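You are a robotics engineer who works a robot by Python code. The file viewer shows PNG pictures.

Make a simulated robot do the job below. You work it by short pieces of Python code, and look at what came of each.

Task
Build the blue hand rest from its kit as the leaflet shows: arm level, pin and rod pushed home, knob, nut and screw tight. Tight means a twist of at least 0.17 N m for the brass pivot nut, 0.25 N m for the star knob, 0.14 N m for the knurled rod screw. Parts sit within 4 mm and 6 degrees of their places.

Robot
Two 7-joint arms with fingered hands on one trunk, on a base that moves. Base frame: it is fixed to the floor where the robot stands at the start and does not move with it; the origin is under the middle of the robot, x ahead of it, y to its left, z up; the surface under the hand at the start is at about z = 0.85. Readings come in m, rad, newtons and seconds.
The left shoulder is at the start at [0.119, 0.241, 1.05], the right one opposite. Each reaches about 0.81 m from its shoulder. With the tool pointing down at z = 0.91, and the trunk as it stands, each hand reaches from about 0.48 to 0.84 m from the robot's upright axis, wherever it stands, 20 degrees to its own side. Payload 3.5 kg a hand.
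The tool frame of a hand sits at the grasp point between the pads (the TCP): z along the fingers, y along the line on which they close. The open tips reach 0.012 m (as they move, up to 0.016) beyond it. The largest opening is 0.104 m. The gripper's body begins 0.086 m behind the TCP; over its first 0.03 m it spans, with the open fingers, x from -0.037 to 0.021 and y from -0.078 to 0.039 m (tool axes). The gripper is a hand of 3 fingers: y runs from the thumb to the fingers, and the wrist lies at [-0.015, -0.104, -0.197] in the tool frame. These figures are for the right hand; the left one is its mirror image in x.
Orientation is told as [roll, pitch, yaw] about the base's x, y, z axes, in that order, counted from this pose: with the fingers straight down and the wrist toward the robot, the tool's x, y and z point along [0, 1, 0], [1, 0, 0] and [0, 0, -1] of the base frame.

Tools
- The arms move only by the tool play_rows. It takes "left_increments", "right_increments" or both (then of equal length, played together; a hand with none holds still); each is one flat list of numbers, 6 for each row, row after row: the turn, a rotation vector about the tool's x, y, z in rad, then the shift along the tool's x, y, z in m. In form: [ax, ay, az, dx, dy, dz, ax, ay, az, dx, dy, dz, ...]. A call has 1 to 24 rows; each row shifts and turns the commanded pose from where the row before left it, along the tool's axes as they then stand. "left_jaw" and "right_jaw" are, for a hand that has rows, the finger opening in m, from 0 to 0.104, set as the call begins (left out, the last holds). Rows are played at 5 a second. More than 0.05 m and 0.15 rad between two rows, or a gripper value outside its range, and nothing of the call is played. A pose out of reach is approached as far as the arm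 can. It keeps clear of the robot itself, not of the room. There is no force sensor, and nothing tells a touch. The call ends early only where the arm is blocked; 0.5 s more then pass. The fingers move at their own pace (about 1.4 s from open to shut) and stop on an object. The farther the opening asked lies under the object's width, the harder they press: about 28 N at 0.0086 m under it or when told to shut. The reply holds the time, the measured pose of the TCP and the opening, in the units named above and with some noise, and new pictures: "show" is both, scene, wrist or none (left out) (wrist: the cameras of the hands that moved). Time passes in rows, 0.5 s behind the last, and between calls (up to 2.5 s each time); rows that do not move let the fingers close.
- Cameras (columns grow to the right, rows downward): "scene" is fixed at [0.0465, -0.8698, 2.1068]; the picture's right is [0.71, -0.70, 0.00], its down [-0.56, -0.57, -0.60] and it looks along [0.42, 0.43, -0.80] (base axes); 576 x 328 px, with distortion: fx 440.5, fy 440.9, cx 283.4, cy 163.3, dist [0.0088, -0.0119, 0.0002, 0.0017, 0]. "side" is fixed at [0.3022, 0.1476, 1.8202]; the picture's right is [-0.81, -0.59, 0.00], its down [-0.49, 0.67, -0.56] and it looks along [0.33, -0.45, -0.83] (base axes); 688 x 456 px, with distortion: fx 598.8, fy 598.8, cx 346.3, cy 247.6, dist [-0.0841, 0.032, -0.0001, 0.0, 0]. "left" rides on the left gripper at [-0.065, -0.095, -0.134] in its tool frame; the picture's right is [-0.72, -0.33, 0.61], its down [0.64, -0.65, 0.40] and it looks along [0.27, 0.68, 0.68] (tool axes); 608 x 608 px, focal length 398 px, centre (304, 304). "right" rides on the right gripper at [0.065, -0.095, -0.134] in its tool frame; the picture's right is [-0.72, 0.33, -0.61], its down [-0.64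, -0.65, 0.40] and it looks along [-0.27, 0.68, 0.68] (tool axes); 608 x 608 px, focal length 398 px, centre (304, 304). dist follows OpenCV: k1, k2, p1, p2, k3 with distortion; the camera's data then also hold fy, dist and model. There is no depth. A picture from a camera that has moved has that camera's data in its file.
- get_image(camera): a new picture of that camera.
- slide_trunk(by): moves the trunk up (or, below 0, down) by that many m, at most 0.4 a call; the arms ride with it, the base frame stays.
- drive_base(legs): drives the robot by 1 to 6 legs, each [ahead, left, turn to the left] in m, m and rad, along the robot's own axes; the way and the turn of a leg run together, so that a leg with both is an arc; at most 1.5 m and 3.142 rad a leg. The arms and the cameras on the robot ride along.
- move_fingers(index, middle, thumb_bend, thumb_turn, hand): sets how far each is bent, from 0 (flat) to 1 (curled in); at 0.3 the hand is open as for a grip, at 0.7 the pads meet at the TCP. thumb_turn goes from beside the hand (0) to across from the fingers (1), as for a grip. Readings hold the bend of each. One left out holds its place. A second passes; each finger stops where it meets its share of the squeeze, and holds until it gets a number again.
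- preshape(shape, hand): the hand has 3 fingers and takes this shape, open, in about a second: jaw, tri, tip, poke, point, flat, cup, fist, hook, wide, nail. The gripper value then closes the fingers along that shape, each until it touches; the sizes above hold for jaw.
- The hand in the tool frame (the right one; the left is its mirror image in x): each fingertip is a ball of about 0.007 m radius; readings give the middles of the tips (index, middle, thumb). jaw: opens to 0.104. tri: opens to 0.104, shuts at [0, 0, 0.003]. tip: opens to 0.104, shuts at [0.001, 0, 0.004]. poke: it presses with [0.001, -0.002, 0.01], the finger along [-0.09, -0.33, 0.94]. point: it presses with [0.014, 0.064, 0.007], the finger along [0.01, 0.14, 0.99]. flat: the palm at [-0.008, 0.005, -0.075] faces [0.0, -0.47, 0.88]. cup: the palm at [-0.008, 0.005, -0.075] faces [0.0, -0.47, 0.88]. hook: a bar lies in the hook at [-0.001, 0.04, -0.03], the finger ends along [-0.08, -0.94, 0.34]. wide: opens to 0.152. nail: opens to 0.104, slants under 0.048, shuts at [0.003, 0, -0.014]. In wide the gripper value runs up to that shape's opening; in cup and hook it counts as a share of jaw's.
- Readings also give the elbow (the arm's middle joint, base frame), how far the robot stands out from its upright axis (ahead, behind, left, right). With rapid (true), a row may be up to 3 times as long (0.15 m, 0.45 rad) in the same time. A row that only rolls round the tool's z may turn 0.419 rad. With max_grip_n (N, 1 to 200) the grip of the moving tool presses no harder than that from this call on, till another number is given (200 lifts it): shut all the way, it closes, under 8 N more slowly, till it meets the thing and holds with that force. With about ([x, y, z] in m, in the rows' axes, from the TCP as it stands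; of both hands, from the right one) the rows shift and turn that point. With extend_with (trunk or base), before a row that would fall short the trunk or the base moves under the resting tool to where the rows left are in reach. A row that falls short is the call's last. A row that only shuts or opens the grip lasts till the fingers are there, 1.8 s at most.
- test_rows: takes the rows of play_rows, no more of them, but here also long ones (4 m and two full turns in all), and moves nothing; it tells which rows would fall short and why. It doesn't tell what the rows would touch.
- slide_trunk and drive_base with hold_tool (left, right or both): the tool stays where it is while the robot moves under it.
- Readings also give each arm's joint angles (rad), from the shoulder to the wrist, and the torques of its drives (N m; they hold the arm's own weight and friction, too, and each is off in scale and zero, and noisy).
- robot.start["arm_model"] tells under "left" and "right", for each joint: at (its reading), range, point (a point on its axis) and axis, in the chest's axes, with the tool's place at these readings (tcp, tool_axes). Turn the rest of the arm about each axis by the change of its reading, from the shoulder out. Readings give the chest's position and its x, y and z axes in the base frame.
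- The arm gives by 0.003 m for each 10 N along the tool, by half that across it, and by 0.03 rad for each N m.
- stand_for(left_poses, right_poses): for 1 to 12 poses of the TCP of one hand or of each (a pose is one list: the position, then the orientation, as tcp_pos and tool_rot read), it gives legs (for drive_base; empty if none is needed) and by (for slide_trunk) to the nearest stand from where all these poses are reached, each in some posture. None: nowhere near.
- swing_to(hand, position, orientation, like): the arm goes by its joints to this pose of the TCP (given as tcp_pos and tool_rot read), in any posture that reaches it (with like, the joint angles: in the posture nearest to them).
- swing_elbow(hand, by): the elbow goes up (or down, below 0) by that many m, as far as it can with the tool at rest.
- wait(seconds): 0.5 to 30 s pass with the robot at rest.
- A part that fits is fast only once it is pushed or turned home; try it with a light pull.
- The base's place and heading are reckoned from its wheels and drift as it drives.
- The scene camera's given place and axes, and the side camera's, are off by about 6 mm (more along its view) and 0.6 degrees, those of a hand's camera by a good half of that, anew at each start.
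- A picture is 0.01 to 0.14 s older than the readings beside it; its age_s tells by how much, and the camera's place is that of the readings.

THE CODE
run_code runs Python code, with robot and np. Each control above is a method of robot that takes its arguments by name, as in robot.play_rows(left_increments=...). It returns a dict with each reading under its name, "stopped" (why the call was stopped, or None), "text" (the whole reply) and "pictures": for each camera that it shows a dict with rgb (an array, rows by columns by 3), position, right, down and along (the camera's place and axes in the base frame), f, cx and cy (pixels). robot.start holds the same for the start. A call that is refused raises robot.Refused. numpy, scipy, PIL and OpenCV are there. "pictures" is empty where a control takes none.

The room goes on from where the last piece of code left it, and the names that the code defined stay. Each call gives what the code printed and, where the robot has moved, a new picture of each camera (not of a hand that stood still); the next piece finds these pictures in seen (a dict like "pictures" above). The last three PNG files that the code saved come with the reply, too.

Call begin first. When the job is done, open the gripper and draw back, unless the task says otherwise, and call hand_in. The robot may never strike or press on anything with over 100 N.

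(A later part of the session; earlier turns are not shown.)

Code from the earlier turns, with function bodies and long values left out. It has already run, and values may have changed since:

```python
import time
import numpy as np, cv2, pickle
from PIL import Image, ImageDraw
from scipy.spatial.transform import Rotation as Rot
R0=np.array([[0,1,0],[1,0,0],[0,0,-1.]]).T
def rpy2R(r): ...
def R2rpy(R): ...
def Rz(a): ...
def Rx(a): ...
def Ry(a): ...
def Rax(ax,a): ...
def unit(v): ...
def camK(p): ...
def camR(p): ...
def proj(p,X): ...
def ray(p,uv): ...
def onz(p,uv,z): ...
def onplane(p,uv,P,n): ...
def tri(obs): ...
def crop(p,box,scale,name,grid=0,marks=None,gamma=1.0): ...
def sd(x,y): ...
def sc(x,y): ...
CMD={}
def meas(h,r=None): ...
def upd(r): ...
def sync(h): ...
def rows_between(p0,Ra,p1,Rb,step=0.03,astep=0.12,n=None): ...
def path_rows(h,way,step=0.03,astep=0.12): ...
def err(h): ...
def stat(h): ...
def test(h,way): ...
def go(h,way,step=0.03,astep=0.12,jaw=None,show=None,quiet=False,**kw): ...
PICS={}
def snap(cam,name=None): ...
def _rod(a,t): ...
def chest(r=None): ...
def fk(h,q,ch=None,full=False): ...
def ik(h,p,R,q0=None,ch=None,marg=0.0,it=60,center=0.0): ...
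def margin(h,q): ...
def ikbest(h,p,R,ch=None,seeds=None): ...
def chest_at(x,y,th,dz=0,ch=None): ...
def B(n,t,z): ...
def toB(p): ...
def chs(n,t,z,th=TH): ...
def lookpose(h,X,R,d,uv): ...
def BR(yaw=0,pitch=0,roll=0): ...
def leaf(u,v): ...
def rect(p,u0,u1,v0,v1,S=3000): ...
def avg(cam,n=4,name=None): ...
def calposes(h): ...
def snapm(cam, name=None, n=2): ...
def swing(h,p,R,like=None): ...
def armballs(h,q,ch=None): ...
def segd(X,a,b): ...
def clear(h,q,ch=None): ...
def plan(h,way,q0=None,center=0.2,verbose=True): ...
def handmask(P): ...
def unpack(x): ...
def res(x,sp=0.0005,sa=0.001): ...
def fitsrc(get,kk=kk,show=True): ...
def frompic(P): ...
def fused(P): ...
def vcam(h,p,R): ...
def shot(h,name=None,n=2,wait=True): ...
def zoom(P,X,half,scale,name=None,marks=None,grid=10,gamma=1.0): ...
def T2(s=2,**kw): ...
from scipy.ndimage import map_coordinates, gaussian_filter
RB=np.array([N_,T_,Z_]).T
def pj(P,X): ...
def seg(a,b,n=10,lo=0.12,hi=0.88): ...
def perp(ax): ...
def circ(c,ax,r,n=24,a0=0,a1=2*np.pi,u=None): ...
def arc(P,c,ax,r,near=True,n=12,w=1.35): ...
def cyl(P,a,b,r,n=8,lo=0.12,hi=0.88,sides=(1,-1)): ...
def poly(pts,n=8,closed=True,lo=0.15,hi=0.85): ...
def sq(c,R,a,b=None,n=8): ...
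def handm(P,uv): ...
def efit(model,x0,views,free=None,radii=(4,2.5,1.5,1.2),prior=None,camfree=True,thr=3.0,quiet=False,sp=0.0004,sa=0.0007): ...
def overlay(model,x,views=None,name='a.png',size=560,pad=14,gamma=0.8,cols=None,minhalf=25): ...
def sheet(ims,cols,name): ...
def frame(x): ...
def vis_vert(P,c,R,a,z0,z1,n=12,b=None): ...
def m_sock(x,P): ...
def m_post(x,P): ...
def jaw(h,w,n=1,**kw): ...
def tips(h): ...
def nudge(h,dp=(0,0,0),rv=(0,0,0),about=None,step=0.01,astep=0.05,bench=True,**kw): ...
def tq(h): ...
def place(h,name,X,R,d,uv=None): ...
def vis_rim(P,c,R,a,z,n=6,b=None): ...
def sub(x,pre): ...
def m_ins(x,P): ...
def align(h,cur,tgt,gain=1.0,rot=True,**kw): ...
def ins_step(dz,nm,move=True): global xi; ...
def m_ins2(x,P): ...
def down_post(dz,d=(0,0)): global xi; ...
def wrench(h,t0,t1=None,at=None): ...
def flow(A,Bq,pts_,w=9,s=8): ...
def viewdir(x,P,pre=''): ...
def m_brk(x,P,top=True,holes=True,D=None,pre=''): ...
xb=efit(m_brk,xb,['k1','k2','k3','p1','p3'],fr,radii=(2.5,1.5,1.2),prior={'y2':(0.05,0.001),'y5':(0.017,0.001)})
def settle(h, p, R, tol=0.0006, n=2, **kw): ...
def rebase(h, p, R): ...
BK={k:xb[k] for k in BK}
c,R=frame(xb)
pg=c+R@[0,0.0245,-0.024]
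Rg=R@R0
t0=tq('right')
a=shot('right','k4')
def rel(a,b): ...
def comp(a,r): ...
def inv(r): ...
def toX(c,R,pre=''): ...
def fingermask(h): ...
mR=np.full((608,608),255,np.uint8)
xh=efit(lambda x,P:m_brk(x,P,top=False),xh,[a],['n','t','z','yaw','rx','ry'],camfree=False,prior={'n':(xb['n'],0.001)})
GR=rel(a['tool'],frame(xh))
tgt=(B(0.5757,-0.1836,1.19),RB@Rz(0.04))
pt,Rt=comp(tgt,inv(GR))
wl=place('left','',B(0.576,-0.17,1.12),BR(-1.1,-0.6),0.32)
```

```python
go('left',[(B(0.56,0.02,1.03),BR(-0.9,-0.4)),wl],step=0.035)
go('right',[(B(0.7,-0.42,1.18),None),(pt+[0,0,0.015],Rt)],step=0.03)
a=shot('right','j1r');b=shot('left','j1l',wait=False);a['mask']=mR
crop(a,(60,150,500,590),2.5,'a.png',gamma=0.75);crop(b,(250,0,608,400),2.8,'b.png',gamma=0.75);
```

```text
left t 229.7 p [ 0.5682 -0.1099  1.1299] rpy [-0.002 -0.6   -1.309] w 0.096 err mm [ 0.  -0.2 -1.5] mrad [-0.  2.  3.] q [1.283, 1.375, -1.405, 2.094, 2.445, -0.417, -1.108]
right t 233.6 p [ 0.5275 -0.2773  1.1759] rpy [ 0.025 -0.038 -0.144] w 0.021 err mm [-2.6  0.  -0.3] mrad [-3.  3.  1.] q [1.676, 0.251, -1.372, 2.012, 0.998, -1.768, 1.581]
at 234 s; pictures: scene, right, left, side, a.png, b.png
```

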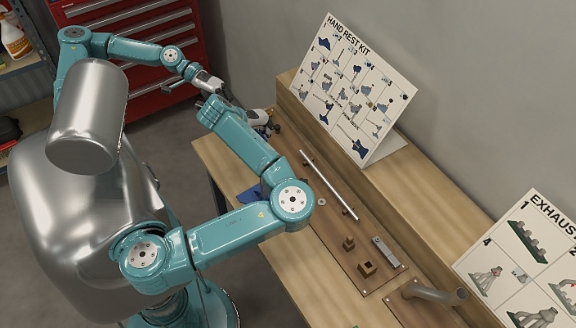

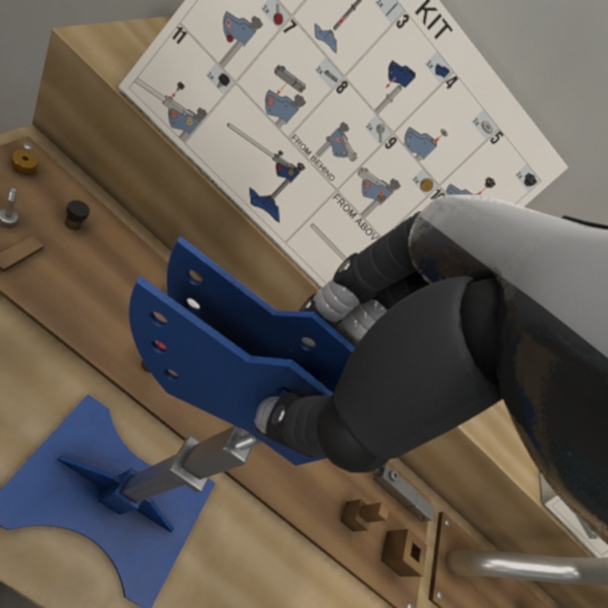

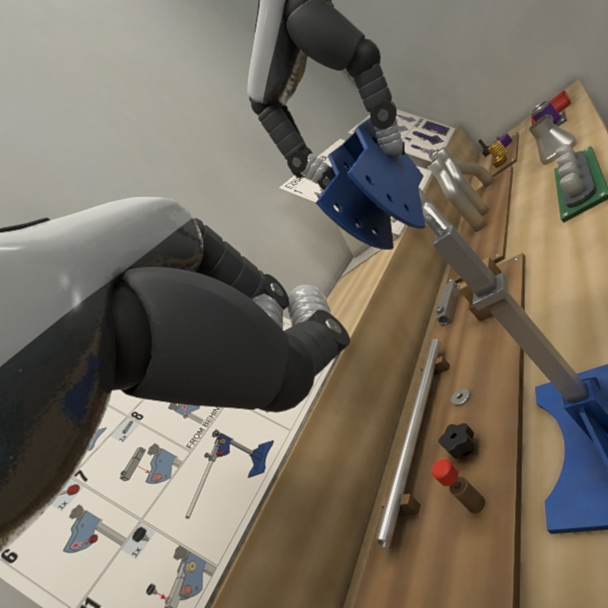

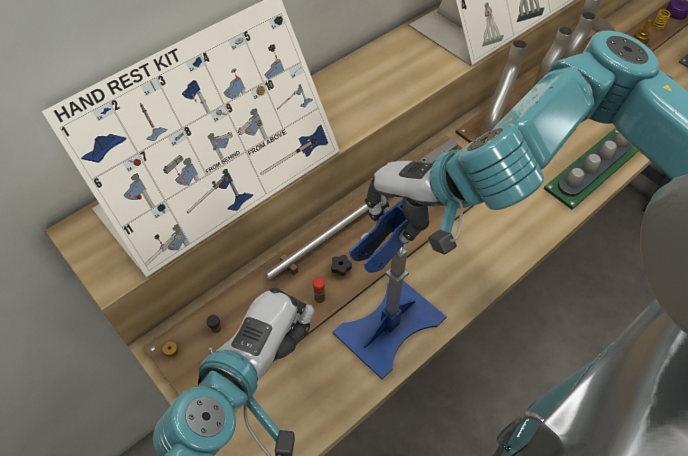

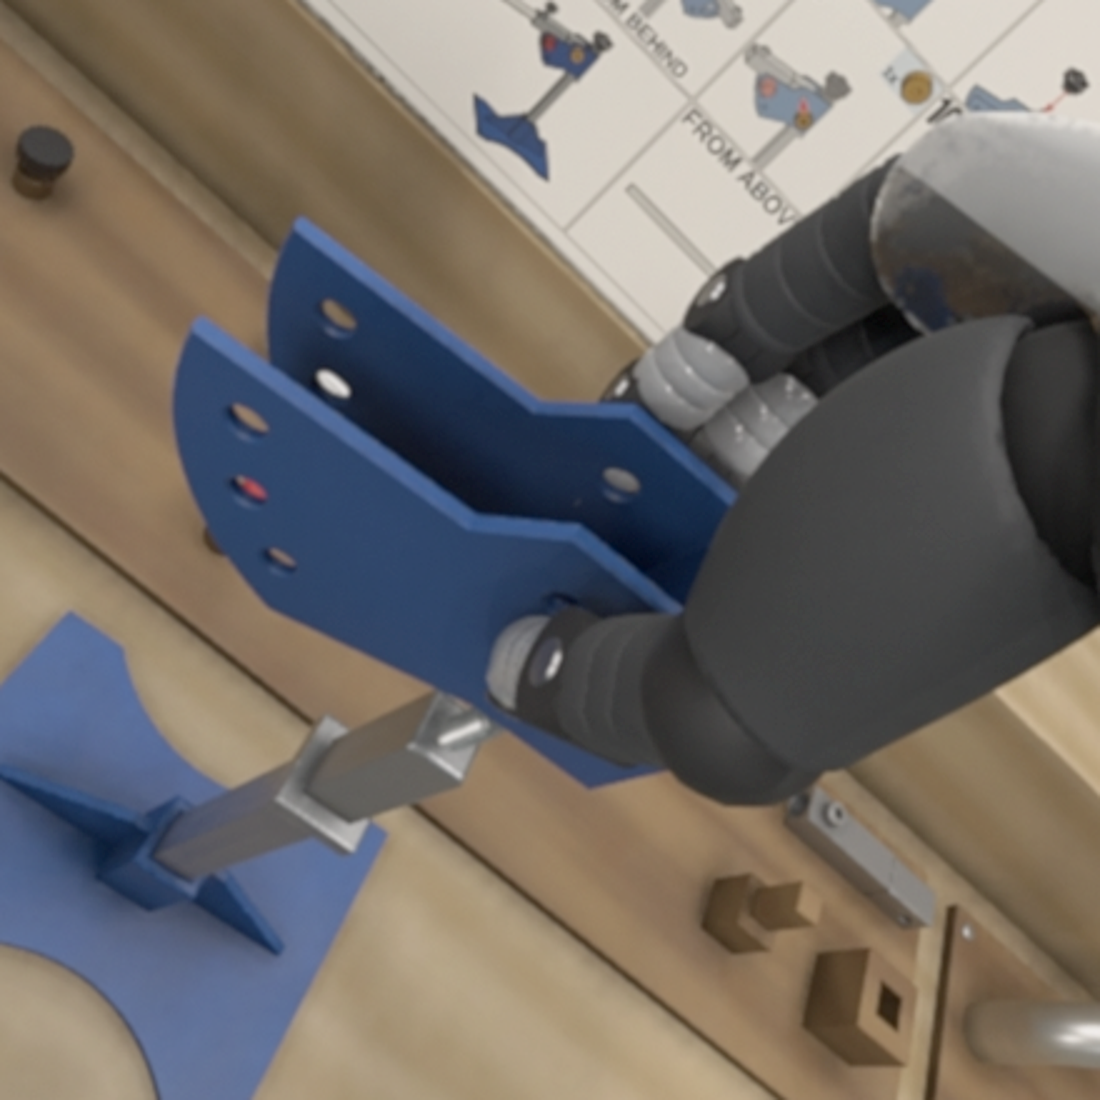

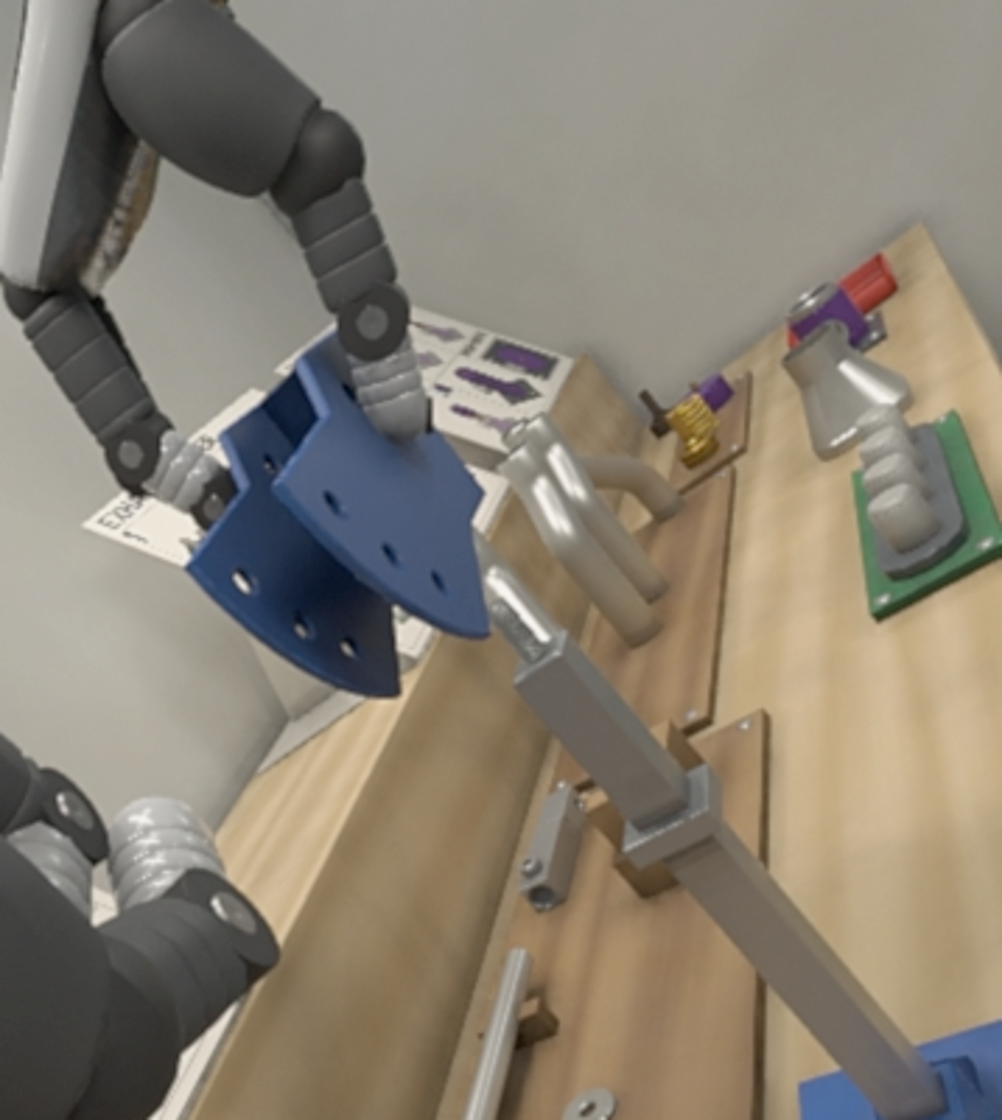

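```python
h9=r'''
def inpoly(q,pg):
    x,y=q[:,:1],q[:,1:];x1,y1=pg[:,0],pg[:,1];x2,y2=np.roll(x1,-1),np.roll(y1,-1)
    with np.errstate(all='ignore'): c=((y1>y)!=(y2>y))&(x<(x2-x1)*(y-y1)/(y2-y1)+x1)
    return c.sum(1)%2==1
def hidden(cam,X,faces,eps=0.0008):
    D=X-cam;L=np.linalg.norm(D,axis=1);h=np.zeros(len(X),bool)
    for F in faces:
        n=np.cross(F-F.mean(0),np.roll(F,-1,0)-F.mean(0)).sum(0);n/=np.linalg.norm(n);u=unit(F[1]-F[0]);v=np.cross(n,u)
        with np.errstate(all='ignore'): s=((F[0]-cam)@n)/(D@n)
        m=(s>0)&(s<1-eps/L)&~h
        if m.any():
            Q=cam+D[m]*s[m,None]-F[0];h[np.where(m)[0]]|=inpoly(np.c_[Q@u,Q@v],np.c_[(F-F[0])@u,(F-F[0])@v])
    return h
class Scn:
    """collects edge samples and faces; visibility is only worked out when vis=True"""
    def __init__(s,P,vis): s.P=P;s.cam=P['position'];s.vis=vis;s.X=[];s.T=[];s.ok=[];s.F=[]
    def add(s,e,ok=True):
        s.X.append(e[0]);s.T.append(e[1]);s.ok.append(np.broadcast_to(ok,len(e[0])).copy())
    def prism(s,c,U,V,Wv,prof,w0,w1,ns,nl,crease=False,caps=(1,1),skip=(),edges=True,trim=(0.1,0.9)):
        # profile (ccw in U,V), extruded along Wv; ns: samples per profile edge, nl: per long edge (lists or ints)
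        prof=np.array(prof,float);m=len(prof);A=c+prof[:,:1]*U+prof[:,1:]*V;A0=A+w0*Wv;A1=A+w1*Wv
        ns=np.broadcast_to(ns,m);nl=np.broadcast_to(nl,m)
        if s.vis:
            ar=(prof[:,0]*np.roll(prof[:,1],-1)-np.roll(prof[:,0],-1)*prof[:,1]).sum();d=np.roll(prof,-1,0)-prof;nr=np.sign(ar)*(d[:,1:]*U-d[:,:1]*V)
            fs=((s.cam-A0)*nr).sum(1)>0;fc=[(s.cam-A0[0])@Wv<0,(s.cam-A1[0])@Wv>0]
            s.F+=[A0,A1]+[np.array([A0[i],A0[(i+1)%m],A1[(i+1)%m],A1[i]]) for i in range(m) if fs[i]]
        if not edges: return
        for k,Ak in enumerate((A0,A1)):
            if not caps[k]: continue
            for i in range(m):
                if ns[i]: s.add(seg(Ak[i],Ak[(i+1)%m],ns[i],*(trim if ns[i]>1 else (0.5,0.5))),s.vis and (fs[i]!=fc[k] or (crease and fs[i] and fc[k])))
        for i in range(m):
            if nl[i]: s.add(seg(A0[i],A1[i],nl[i],0.06,0.94),s.vis and (fs[i]!=fs[i-1] or (crease and fs[i] and fs[i-1])))
    def box(s,c,R,a,b,z0,z1,ns=6,nl=10,**kw): s.prism(c,R[:,0],R[:,1],R[:,2],[(a,b),(-a,b),(-a,-b),(a,-b)],z0,z1,ns,nl,**kw)
    def cyl(s,a,b,r,nl=8,nc=16,caps=(1,1),crease=False,trim=(0.12,0.88),solid=True):
        ax=unit(b-a);u,v=perp(ax)
        if nl:
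            for e in cyl(s.P,a,b,r,nl,*trim): s.add(e)
        for k,c in enumerate((a,b)):
            if caps[k] and nc:
                e=circ(c,ax,r,nc,u=u);ok=True
                if s.vis:
                    fc=((s.cam-c)@ax)*(1 if k else -1)>0;fs=((s.cam-e[0])*(e[0]-c)).sum(1)>0;ok=(fs!=fc)|(crease&fs&fc)
                s.add(e,ok)
        if solid and s.vis:
            t=np.arange(14)*2*np.pi/14;s.prism(a,u,v,ax,np.c_[np.cos(t),np.sin(t)]*r*0.97,0.0002,np.linalg.norm(b-a)-0.0002,0,0,edges=False)
    def hole(s,c,ax,r,depth=0.003,n=16,both=True):
        # rim of a hole in a face whose outward normal is ax: near half of the outer rim, far half of the inner rim
        u,v=perp(ax);e=circ(c,ax,r,n,u=u);ok=True
        if s.vis:
            d=unit(s.cam-c);fr=d@ax>0.3;dl=d-(d@ax)*ax;k=((e[0]-c)/r)@dl
            ok=fr&(k>0.12*np.linalg.norm(dl)) if (depth and np.linalg.norm(dl)>0.08) else np.full(n,fr)
        s.add(e,ok)
        if depth and both:
            e=(e[0]-ax*depth,e[1])
            if s.vis:
                Q=e[0]+d*depth/max(d@ax,1e-3);ok=fr&(np.linalg.norm(Q-c,axis=1)<r*0.93)
                s.free=getattr(s,'free',[])+[len(s.X)]
                s.anchor=getattr(s,'anchor',{});s.anchor[len(s.X)]=Q
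            s.add(e,ok)
    def out(s):
        X=np.vstack(s.X);T=np.vstack(s.T);ok=np.concatenate(s.ok)
        if s.vis:
            an=getattr(s,'anchor',{});Xa=np.vstack([an.get(i,x) for i,x in enumerate(s.X)])
            i=np.where(ok)[0];ok[i]=~hidden(s.cam,Xa[i],s.F)
        return X,T,ok
def sfit(build,x0,views,free=None,radii=(4,2.5,1.5,1.2),prior=None,camfree=True,thr=3.0,quiet=False,sp=0.0005,sa=0.0009):
    x=dict(x0);free=list(free or x0);views=[PICS[v] if isinstance(v,str) else v for v in views];nv=len(views);nf=len(free)
    ims=[gaussian_filter(np.asarray(P['rgb'],float)**0.8*3,(0.6,0.6,0)) for P in views];dc=np.zeros((nv,6))
    def pcam(P,d):
        Q=dict(P);W=Rot.from_rotvec(d[3:]).as_matrix();Q['position']=P['position']+d[:3]
        for k in('right','down','along'): Q[k]=W@P[k]
        return Q
    def pts(x,P,vis=False):
        S=Scn(P,vis);build(S,x);return S.out()
    for rad in radii:
        M=[]
        for P,im,d in zip(views,ims,dc):
            X,Tn,ok0=pts(x,P,True);Q=pcam(P,d);uv=pj(Q,X);tg=pj(Q,X+Tn*1e-4)-uv;tg/=np.linalg.norm(tg,axis=1)[:,None]+1e-12;nr=np.c_[-tg[:,1],tg[:,0]]
            s=np.arange(-rad-0.5,rad+0.51,0.25);pr=0
            for o in(-0.7,0,0.7):
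                G=uv[:,None]+nr[:,None]*s[None,:,None]+tg[:,None]*o
                pr=pr+np.stack([map_coordinates(im[...,c],[G[...,1],G[...,0]],order=1,mode='nearest') for c in range(3)],-1)/3
            g=np.linalg.norm(pr[:,4:]-pr[:,:-4],axis=2);ss=s[2:-2]
            j=np.argmax(g*(1-0.25*(ss/rad)**2),1);j=np.array([jj-2+np.argmax(gi[jj-2:jj+3]) if 2<=jj<len(ss)-2 else jj for gi,jj in zip(g,j)])
            ok=ok0&(j>0)&(j<len(ss)-1);j=np.clip(j,1,len(ss)-2);I=np.arange(len(j))
            a,b,c=g[I,j-1],g[I,j],g[I,j+1];off=ss[j]+0.25*np.clip(0.5*(a-c)/np.minimum(a-2*b+c,-1e-9),-1,1)
            hh,ww=im.shape[:2];ok&=(b>thr)&(uv>3).all(1)&(uv[:,0]<ww-4)&(uv[:,1]<hh-4)
            if 'mask' in P: ok&=P['mask'][np.clip(uv[:,1],0,hh-1).astype(int),np.clip(uv[:,0],0,ww-1).astype(int)]>0
            M.append((ok,(uv+nr*off[:,None])[ok],nr[ok],np.minimum(1,b/12)[ok],ok0.sum()))
        for it in range(3):
            rows=[];rs=[];nt=nf+(6*nv if camfree else 0)
            for vi,(P,d,(ok,tg,nr,w,_)) in enumerate(zip(views,dc,M)):
                Q=pcam(P,d);X=pts(x,P)[0][ok];ef=lambda Q,X:((pj(Q,X)-tg)*nr).sum(1)
                if not len(X): continue
                e=ef(Q,X);J=np.zeros((len(e),nt))
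                for i,k in enumerate(free): J[:,i]=(ef(Q,pts({**x,k:x[k]+1e-5},P)[0][ok])-e)/1e-5
                if camfree:
                    for i in range(6): J[:,nf+6*vi+i]=(ef(pcam(P,d+np.eye(6)[i]*1e-5),X)-e)/1e-5
                ww_=w/0.4/np.sqrt(1+(e/(0.35*rad))**2);rows.append(J*ww_[:,None]);rs.append(e*ww_)
            ne=sum(len(r) for r in rs)
            if camfree:
                sg=np.tile([sp]*3+[sa]*3,nv);rows.append(np.c_[np.zeros((6*nv,nf)),np.diag(1/sg)]);rs.append(dc.ravel()/sg)
            for k,(m,sg) in (prior or {}).items():
                if k in free: rows.append(np.eye(nt)[free.index(k)][None]/sg);rs.append([(x[k]-m)/sg])
            J=np.vstack(rows);r=np.concatenate(rs);Hh=J.T@J+np.eye(nt)*100;dv=-np.linalg.solve(Hh,J.T@r)
            for i,k in enumerate(free): x[k]+=dv[i]
            if camfree: dc=dc+dv[nf:].reshape(-1,6)
            if np.abs(dv).max()<5e-5: break
    sd_=np.sqrt(np.diag(np.linalg.inv(Hh)))
    if not quiet: print('fit',' '.join('%s=%.4f(%.1f)'%(k,x[k],sd_[i]*1000) for i,k in enumerate(free)),'| used',[int(m[0].sum()) for m in M],'of',[int(m[4]) for m in M],'rms %.2f'%(np.sqrt(np.mean(r[:ne]**2))*0.4))
    sfit.views=[pcam(P,d) for P,d in zip(views,dc)]
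    return x
def sshow(build,x,views=None,name='a.png',size=800,at=None,half=None,pad=14,gamma=0.75,cols=None):
    views=[PICS[v] if isinstance(v,str) else v for v in (views or sfit.views)];ims=[]
    for P in views:
        S=Scn(P,True);build(S,x);X,_,ok=S.out();uv=pj(P,X[ok]);hh,ww=P['rgb'].shape[:2]
        if 'mask' in P: uv=uv[P['mask'][np.clip(uv[:,1],0,hh-1).astype(int),np.clip(uv[:,0],0,ww-1).astype(int)]>0]
        if at is None:
            u=np.clip(uv,0,[ww,hh]);c=(u.min(0)+u.max(0))/2;hf=int(max((u.max(0)-u.min(0)).max()/2+pad,25))
        else: c=pj(P,np.array([at]))[0];hf=int(half*P['f']/((at-P['position'])@P['along']))
        x0,y0=int(c[0]-hf),int(c[1]-hf);s=size/(2*hf)
        im=crop(P,(x0,y0,x0+2*hf,y0+2*hf),s,None,gamma=gamma);d=ImageDraw.Draw(im)
        for a,b in uv:
            X=(a-x0+.5)*s;Y=(b-y0+.5)*s;d.ellipse([X-1,Y-1,X+1,Y+1],fill=(0,255,0))
        ims.append(im)
    sheet(ims,cols or min(len(ims),3 if len(ims)!=4 else 2),name)
def s_brk(S,c,R,D,holes=True,sleeve=True):
    piv=np.array([D['yp'],D['zp']]);a0=np.arcsin((D['z3']-D['zp'])/D['Ra']);a1=np.arcsin((D['z4']-D['zp'])/D['Ra'])
    arc_=[piv+D['Ra']*np.array([np.cos(a),np.sin(a)]) for a in np.linspace(a0,a1,13)]
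    prof=[(-D['yb'],0),(D['y1'],0),(D['y2'],D['z2'])]+arc_+[(D['y5'],-D['H']),(-D['yb'],-D['H'])]
    ns=[10,4,10]+[1]*12+[8,6,10]
    for w0,w1 in((-D['w'],-D['wi']),(D['wi'],D['w'])): S.prism(c,R[:,1],R[:,2],R[:,0],prof,w0,w1,ns,0)
    if sleeve:
        S.box(c,R,D['wi'],D['yb'],-D['H'],0,edges=False)
        for sy in(1,-1):
            fs=S.vis and ((S.cam-c)@R[:,1])*sy>D['yb']
            S.add(seg(c+R@[D['wi'],sy*D['yb'],-D['H']],c+R@[-D['wi'],sy*D['yb'],-D['H']],8),fs)
    if holes:
        for sg in(1,-1):
            for a in(D['w'],-D['wi']):
                for ky,kz,kr in(('yp','zp','rp'),('ya','za','rh'),('yb2','zb2','rh'),('yc','zc','rh')):
                    S.hole(c+R@[sg*a,D[ky],D[kz]],sg*R[:,0],D[kr],D['w']-D['wi'],12)
def s_post(S,c,R,top=True,stud=True):
    # c: top of the square part
    if top: S.box(c,R,0.0078,0.0078,-0.059,0,5,12,caps=(0,1))
    S.box(c,R,0.0129,0.0129,-0.066,-0.059,6,2)
    S.box(c,R,0.00785,0.00785,-0.186,-0.066,0,16,crease=True)
    if stud: S.cyl(c,c+R@[0,0,0.021],0.0035,6,0)
'''
open('h9.py','w').write(h9);exec(h9)
x_=dict(xb,Ra=0.067,rp=0.0034,rh=0.0034);x_['zp']-=0.0004;x_['za']-=0.0004;x_['zb2']-=0.0004;x_['zc']-=0.0004
bb=lambda S,x:s_brk(S,*frame(x),x)
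t_=time.time()
x_=sfit(bb,x_,['k1','k2','k3','p1','p3'],[k for k in x_ if k not in('y3','y4','b')],radii=(2,1.5,1.2),prior={'wi':(0.0116,0.0001)});print(time.time()-t_)
sshow(bb,x_,size=600,name='b.png')
wl=place('left','',B(0.576,-0.17,1.11),BR(-1.4,-0.65),0.30)
plan('left',[wl]);print(toB(vcam('left',*wl)['position']))
```

```text
fit w=0.0143(0.0) wi=0.0118(0.0) yb=0.0110(33.3) y1=0.0391(33.3) y2=0.0489(33.3) z2=-0.0141(0.1) z3=-0.0178(0.2) z4=-0.0769(0.2) y5=0.0187(33.3) H=0.0596(0.2) yp=0.0303(33.3) zp=-0.0154(0.1) rp=0.0037(0.1) ya=0.0837(33.3) za=-0.0296(0.2) yb2=0.0761(33.3) zb2=-0.0462(0.2) yc=0.0637(33.3) zc=-0.0594(0.2) rh=0.0038(0.1) n=0.7110(0.6) t=-0.4506(33.3) z=0.9522(0.7) yaw=-0.0123(1.0) rx=-0.0170(2.0) ry=-0.0002(1.3) Ra=0.0672(0.2) | used [121, 122, 113, 118, 106] of [134, 122, 115, 165, 156] rms 0.19
9.369186639785767
 plan [ 0.634 -0.015  1.11 ] clear 0.202 palm-post margin 0.63 err 0.0000 [ 0.72  0.75 -0.47  1.58  2.03 -1.18 -1.09]
[0.547  0.1246 1.1588]
at 234 s; pictures: b.png
```

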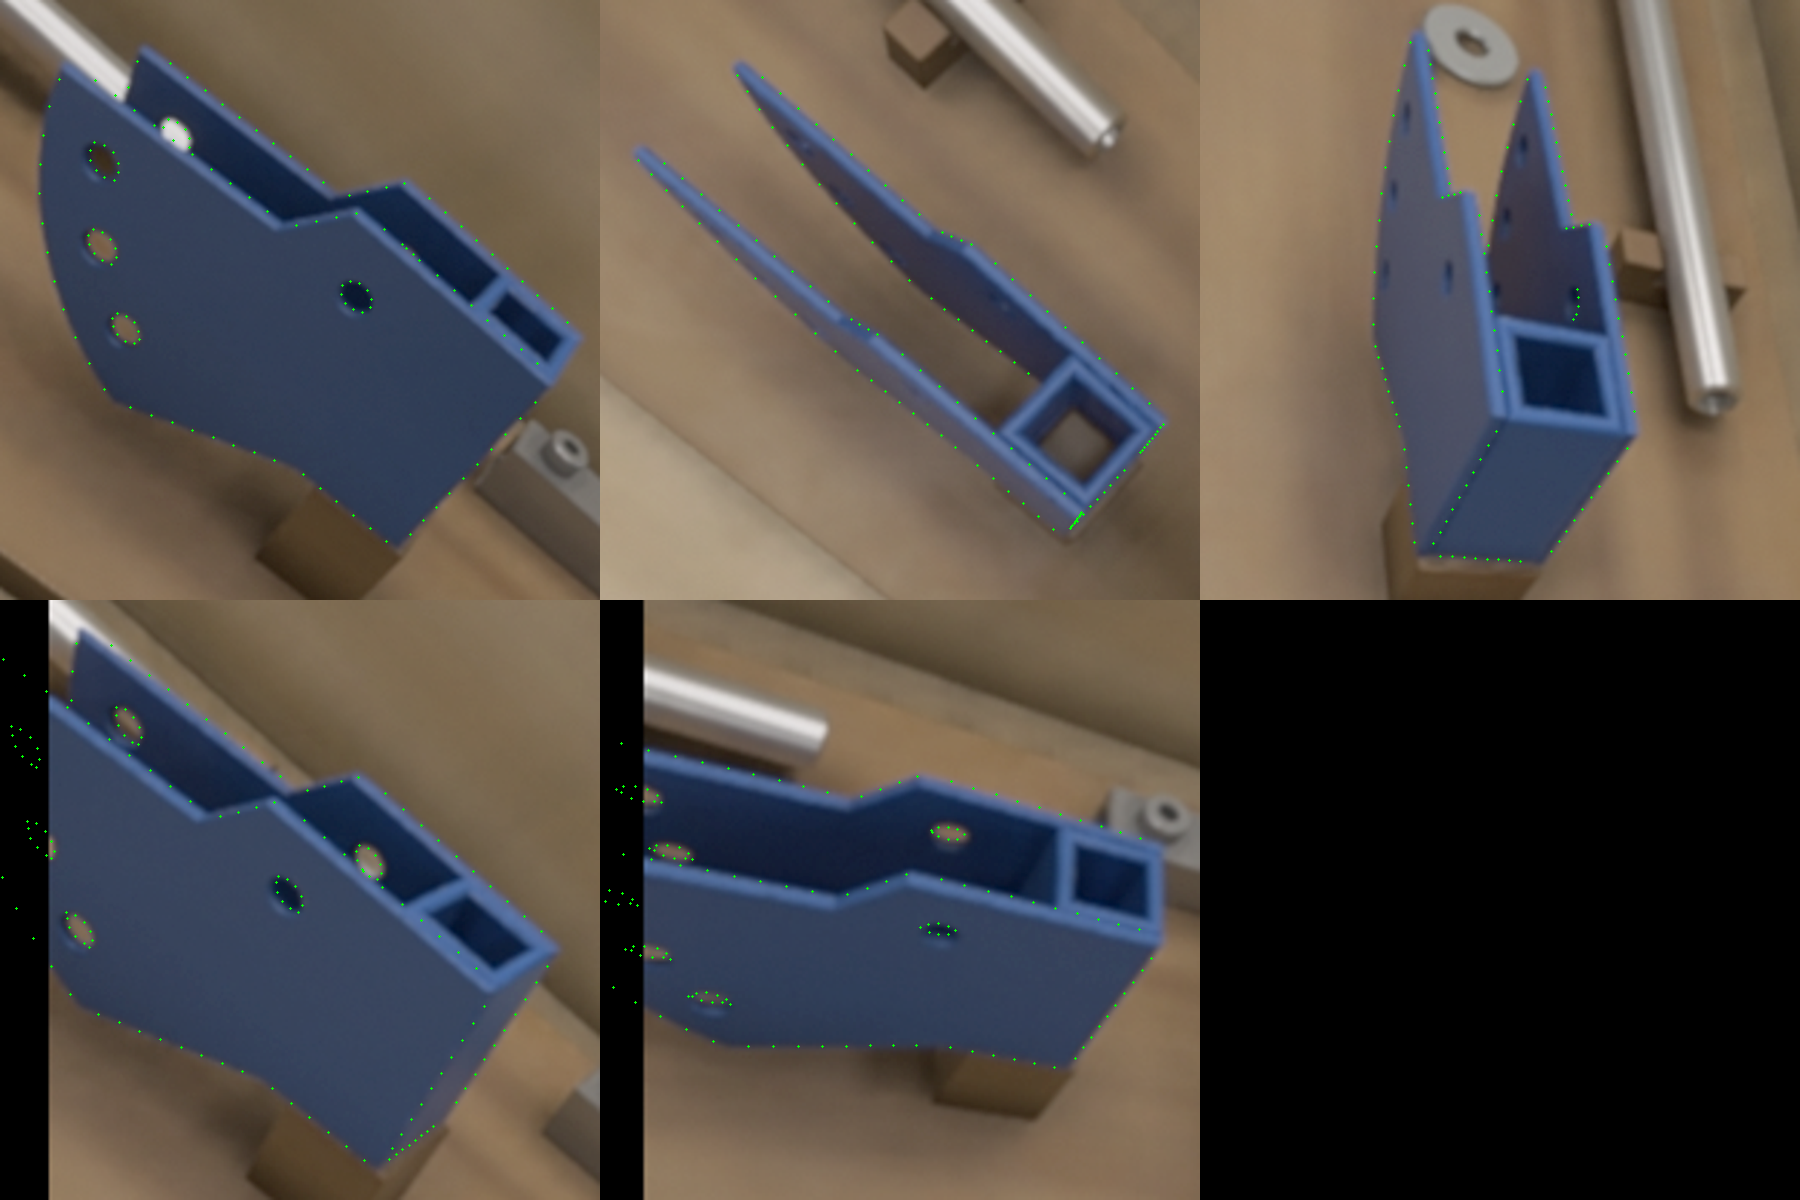

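```python
def bb(S,x):
    c,R=frame(x);s_brk(S,c,R,x)
    for e in sq(c,R,x['b'],n=8): S.add(e)
x_=sfit(bb,x_,['k1','k2','k3','p1','p3'],[k for k in x_ if k not in('y3','y4')],radii=(1.5,1.2),prior={'wi':(0.0116,0.0001)})
BK={k:x_[k] for k in list(BK)+['Ra']}
go('left',[wl],step=0.03)
a=shot('right','j1r');b=shot('left','j2l',wait=False);a['mask']=mR
def bj(S,x):
    s_brk(S,*frame(x),BK);s_post(S,*frame(sub(x,'p_')))
xj=toX(*comp(a['tool'],GR));xj['z']+=0.001
xj.update(p_n=0.5757,p_t=-0.1836,p_z=1.0955,p_yaw=0.035,p_rx=0.007,p_ry=0)
xj=sfit(bj,xj,[a,b,'j1l'],radii=(4,2.5,1.5,1.2),prior={'p_yaw':(0.04,0.01)})
sshow(bj,xj,size=620,at=B(0.576,-0.16,1.13),half=0.09)
```

```text
fit w=0.0143(0.0) wi=0.0117(0.0) b=0.0080(0.0) yb=0.0112(0.1) y1=0.0393(0.2) y2=0.0488(0.2) z2=-0.0141(0.1) z3=-0.0180(0.2) z4=-0.0769(0.2) y5=0.0183(0.5) H=0.0595(0.2) yp=0.0302(0.1) zp=-0.0154(0.1) rp=0.0037(0.1) ya=0.0836(0.2) za=-0.0297(0.2) yb2=0.0759(0.2) zb2=-0.0464(0.2) yc=0.0635(0.2) zc=-0.0595(0.2) rh=0.0039(0.0) n=0.7110(0.4) t=-0.4506(0.3) z=0.9519(0.5) yaw=-0.0120(1.0) rx=-0.0130(1.8) ry=-0.0015(1.2) Ra=0.0672(0.2) | used [149, 146, 143, 147, 137] of [166, 154, 147, 197, 188] rms 0.21
left t 235.3 p [ 0.6164 -0.1474  1.111 ] rpy [ 0.004 -0.653 -1.611] w 0.096 err mm [-0.4  1.6  0.9] mrad [-3. -3.  4.] q [1.18, 1.009, -1.237, 1.588, 2.59, -0.866, -1.407]
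fit n=0.5737(0.3) t=-0.1852(0.4) z=1.2034(0.4) rx=0.0201(2.0) ry=-0.0169(1.4) yaw=0.0565(1.3) p_n=0.5754(0.3) p_t=-0.1810(0.4) p_z=1.0965(0.4) p_yaw=0.0496(3.4) p_rx=0.0010(1.6) p_ry=-0.0009(0.9) | used [143, 160, 192] of [261, 194, 268] rms 0.24
at 236 s; pictures: scene, left, side, a.png
```

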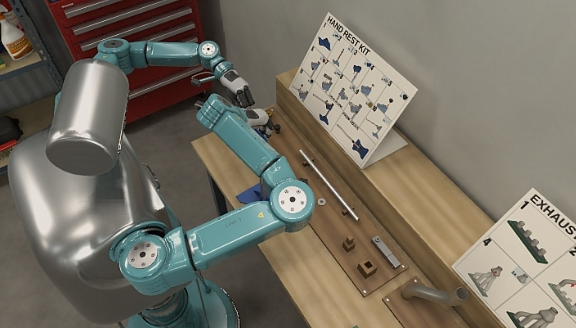

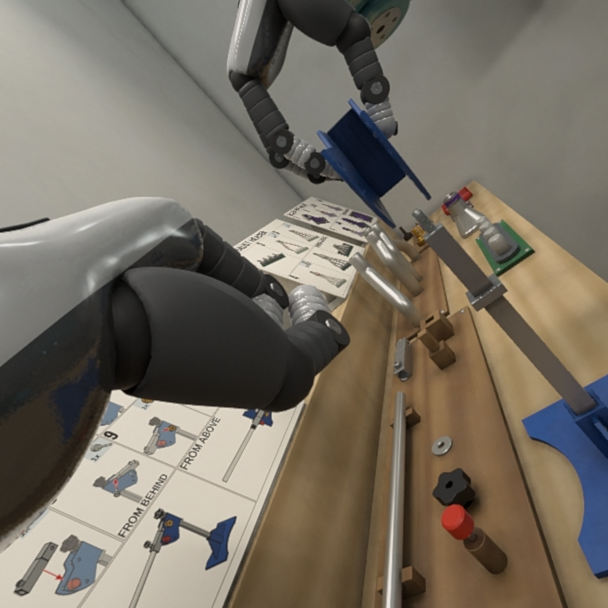

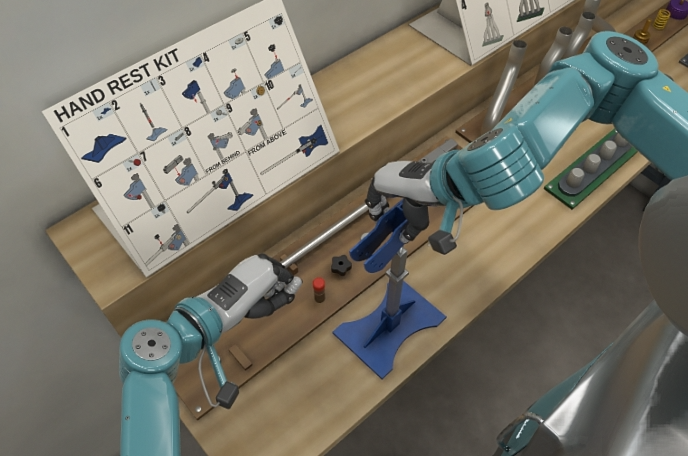

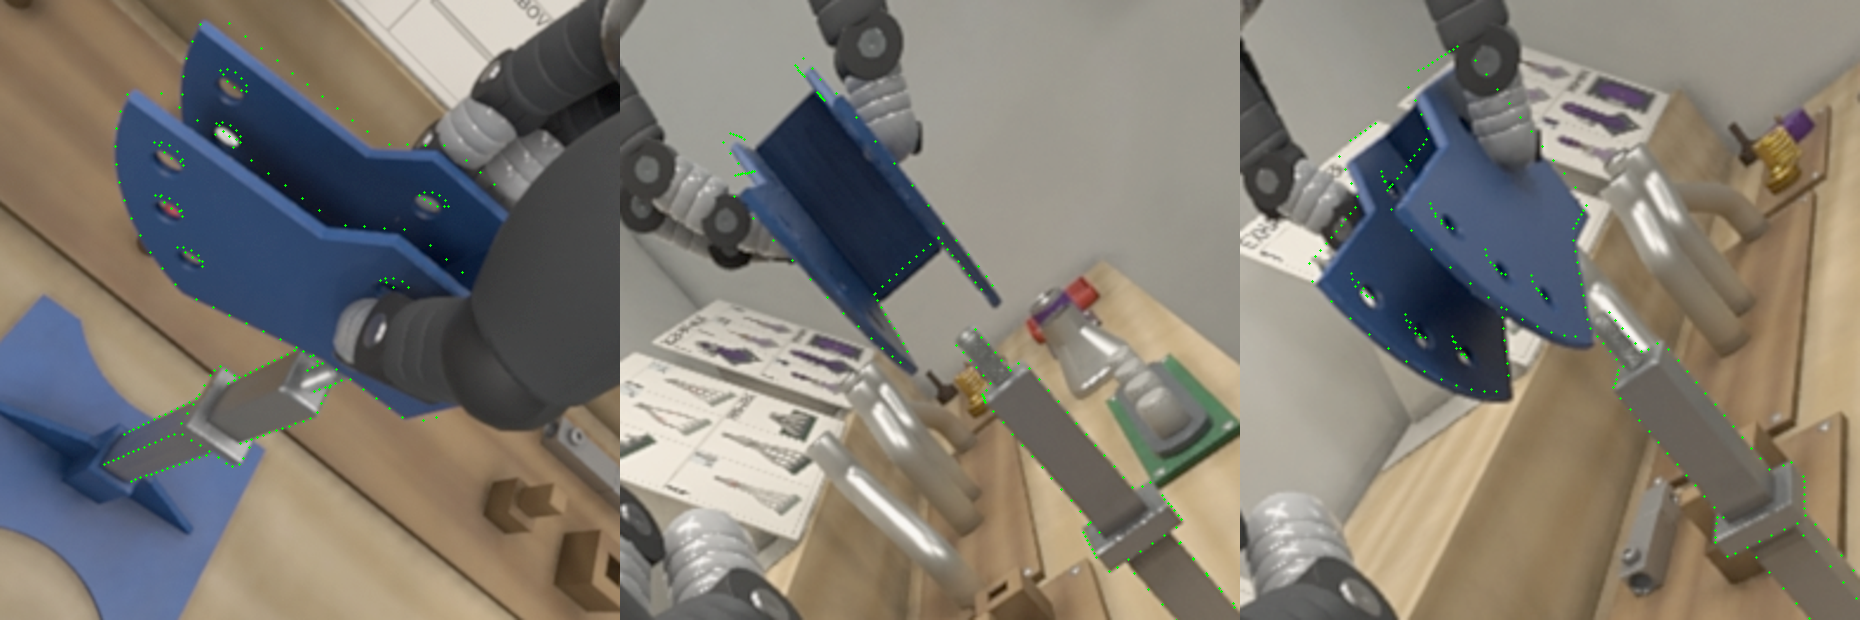

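```python
GR=(np.array([-0.0255,-0.0005,-0.0255]),R0.T@Rx(0.0))
xj.update(toX(*comp(a['tool'],GR)));print(xj)
xj=sfit(bj,xj,[a,b,'j1l'],radii=(5,4,2.5,1.5,1.2),prior={'p_yaw':(0.04,0.01)})
sshow(bj,xj,size=620,at=B(0.576,-0.16,1.13),half=0.09)
GR=rel(a['tool'],frame(xj));print(GR)
```

```text
{'n': np.float64(0.5749899608573744), 't': np.float64(-0.18666900679483267), 'z': np.float64(1.2005597080278314), 'rx': np.float64(0.026690409708697512), 'ry': np.float64(-0.03863745081761771), 'yaw': np.float64(0.0697574726067649), 'p_n': np.float64(0.5754046583853095), 'p_t': np.float64(-0.18096130195975133), 'p_z': np.float64(1.096545314475628), 'p_yaw': np.float64(0.049577078471620274), 'p_rx': np.float64(0.0009814908206246988), 'p_ry': np.float64(-0.0009083648821398722)}
fit n=0.5753(0.3) t=-0.1860(0.3) z=1.1992(0.3) rx=0.0174(1.2) ry=-0.0256(1.0) yaw=0.0684(0.9) p_n=0.5763(0.3) p_t=-0.1825(0.4) p_z=1.0949(0.4) p_yaw=0.0458(3.4) p_rx=0.0017(1.4) p_ry=-0.0001(0.8) | used [211, 201, 245] of [259, 206, 260] rms 0.23
(array([-0.0249, -0.0002, -0.0241]), array([[-0.0017,  1.    ,  0.0093],
       [ 0.9999,  0.0016,  0.0131],
       [ 0.013 ,  0.0093, -0.9999]]))
at 236 s; pictures: a.png
```

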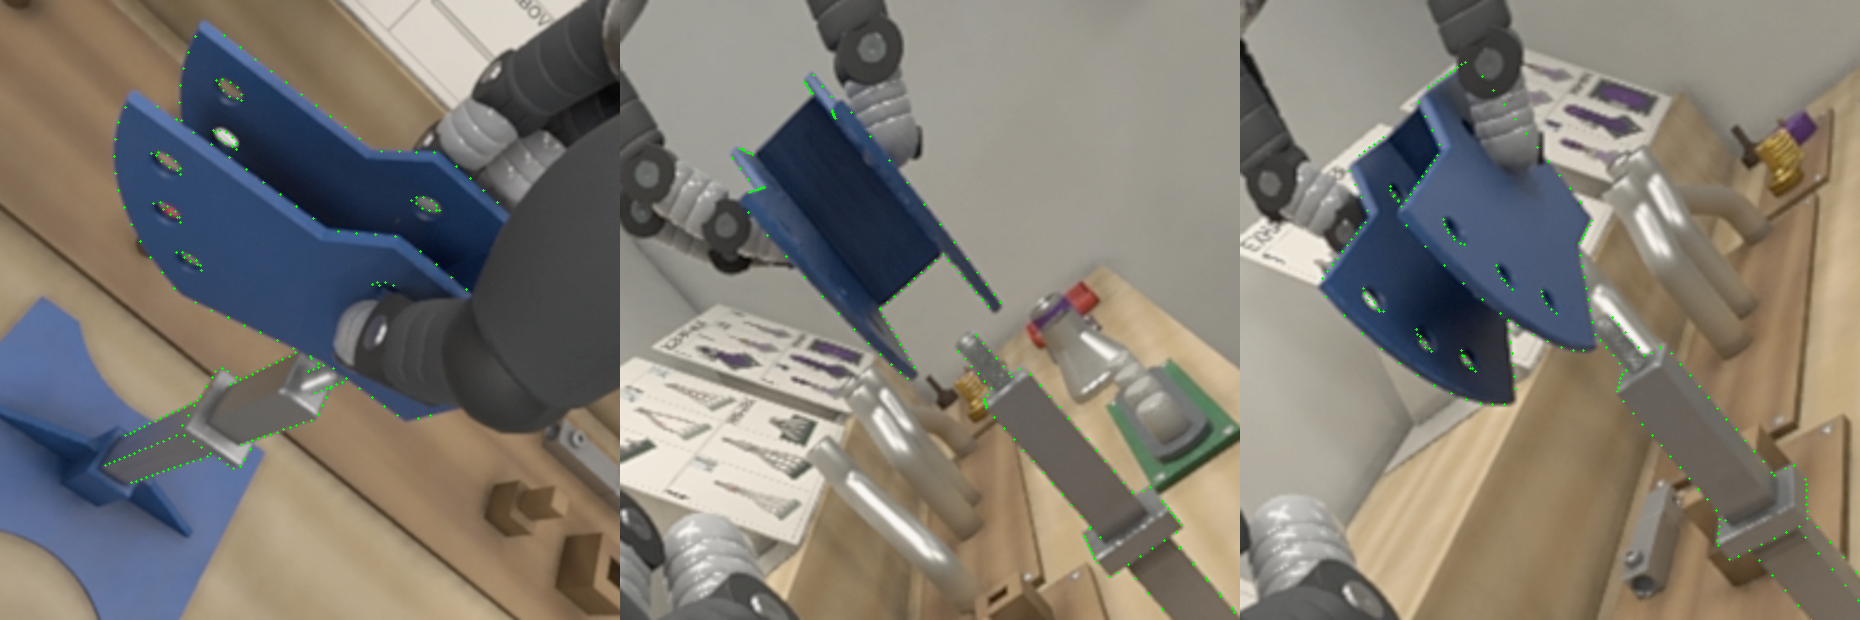

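```python
PP={k:(xj[k],0.0004 if k in('p_n','p_t','p_z') else 0.0015) for k in xj if k.startswith('p_')};PP['p_yaw']=(0.043,0.003)
def brk_meas(quiet=False):
    global xj
    a=shot('right','j3r');b=shot('left','j3l',wait=False);a['mask']=mR
    xj.update(toX(*comp(a['tool'],GR)))
    xj=sfit(bj,xj,[a,b],radii=(3,1.8,1.2),prior=PP,quiet=True)
    c,R=frame(xj);pc,pR=frame(sub(xj,'p_'));o=pR.T@(c-R[:,2]*BK['H']-pc);rv=Rot.from_matrix(pR.T@R).as_rotvec()
    print('bottom off',(o*1000).round(2),'rot',(rv*1000).round(1),'dev',(toB(a['tool'][0]-a['cmd'][0])*1000).round(1),tq('right'),'post',round(xj['p_n'],4),round(xj['p_t'],4))
    return o,rv
def brk_to(dz,gain=0.9):
    c,R=frame(xj);pc,pR=frame(sub(xj,'p_'));cur=c-R[:,2]*BK['H'];tg=pc+pR[:,2]*dz
    d=tg-cur;d[:2]*=gain
    nudge('right',d,Rot.from_matrix(pR@R.T).as_rotvec()*gain,about=cur,bench=False,step=0.006,quiet=True)
    return brk_meas()
brk_to(0.028,1);brk_to(0.008)
for k in range(4):
    o,rv=brk_to(0.0025)
    if np.hypot(o[0],o[1])<0.0003: break
sshow(bj,xj,size=800,at=B(0.576,-0.17,1.11),half=0.06)
```

```text
bottom off [ 1.41  0.68 28.44] rot [ 9.6 -4.3  4.9] dev [-1.2 -0.4  1.4] [14.77  0.13  8.22 -0.3  -1.14 -0.01  0.  ] post 0.5762 -0.1824
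bottom off [-0.24  0.86  8.83] rot [-30.3   1.6 -15.9] dev [-1.   1.  -0.1] [14.6   0.    8.04 -0.35 -1.09 -0.03  0.05] post 0.5762 -0.1825
bottom off [ 0.33 -0.3   3.09] rot [-9.4 -1.9  1.6] dev [-0.7  0.8  1.3] [14.34 -0.88  8.1   0.06 -1.04  0.06  0.07] post 0.5763 -0.1826
bottom off [ 0.02 -0.47  1.72] rot [3.1 1.4 2.4] dev [-1.7 -0.3  0.2] [14.56 -0.68  8.4  -0.07 -1.13 -0.01  0.1 ] post 0.576 -0.1826
bottom off [-0.42 -0.12  1.69] rot [10.4  3.2 -3.6] dev [-1.8  0.  -0.1] [14.42 -0.4   7.84 -0.21 -1.07  0.02  0.07] post 0.576 -0.1825
bottom off [ 0.83 -0.13  2.46] rot [-3.6 -1.3 -3.1] dev [-0.8 -0.   0.1] [14.77 -0.45  8.08 -0.07 -1.09  0.    0.12] post 0.576 -0.1826
at 244 s; pictures: scene, right, side, a.png
```

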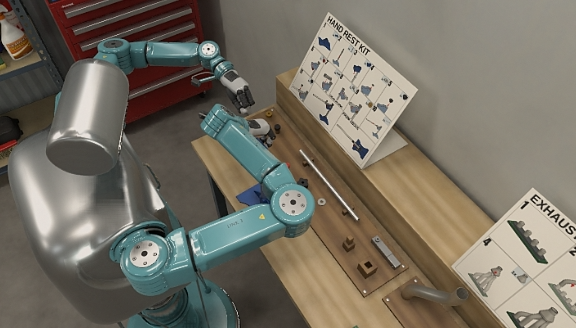

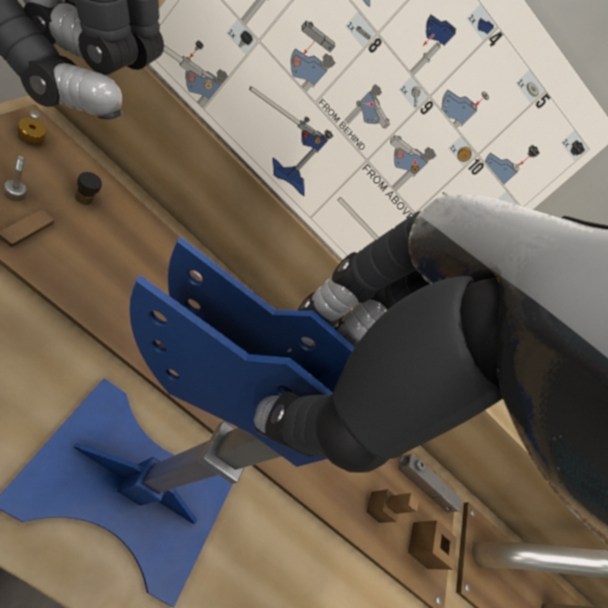

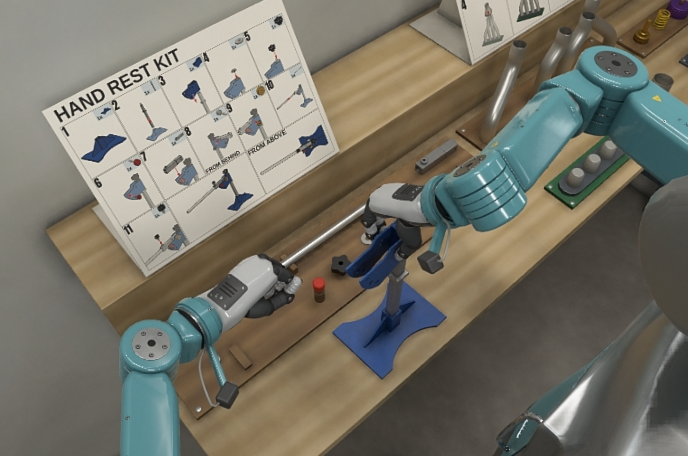

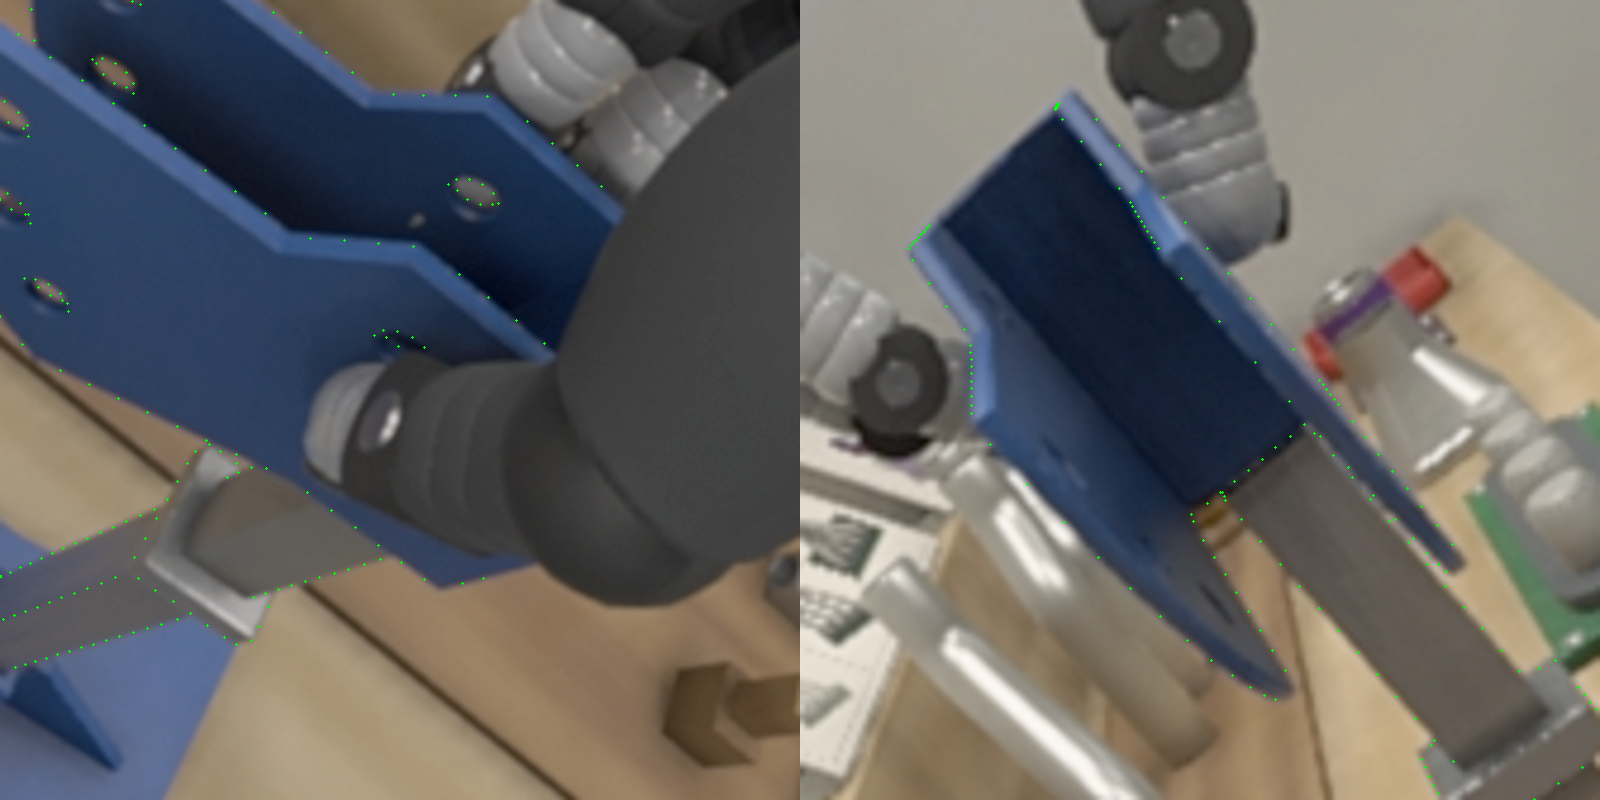

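```python
nudge('right',(-0.0005,0,-0.001),quiet=True);brk_meas();t0=tq('right')
for k in range(2):
    nudge('right',(0,0,-0.004),step=0.002,quiet=True);o,rv=brk_meas();print(wrench('right',t0).round(1))
sshow(bj,xj,size=800,at=B(0.576,-0.17,1.11),half=0.06)
```

```text
bottom off [ 1.15 -0.3   2.17] rot [-2.5  0.7 14.8] dev [-0.3 -0.1  1.1] [14.12 -0.6   7.76 -0.3  -1.14 -0.02  0.05] post 0.5761 -0.1826
bottom off [ 0.14 -0.02 -2.9 ] rot [ 1.  -0.7 13.5] dev [-0.5 -1.4 -0.8] [15.36 -0.3   8.02  0.02 -1.2  -0.07  0.06] post 0.5765 -0.1831
[-1.1 -1.5  2.   0.2 -0.1  0.1]
bottom off [ 0.03  0.04 -6.96] rot [-1.4 -0.5 10.1] dev [-1.1 -0.5 -1.3] [14.97 -0.15  8.04  0.21 -1.14 -0.02  0.05] post 0.5762 -0.1828
[-1.5 -2.4  1.6  0.4 -0.1  0.2]
at 247 s; pictures: scene, right, side, a.png
```

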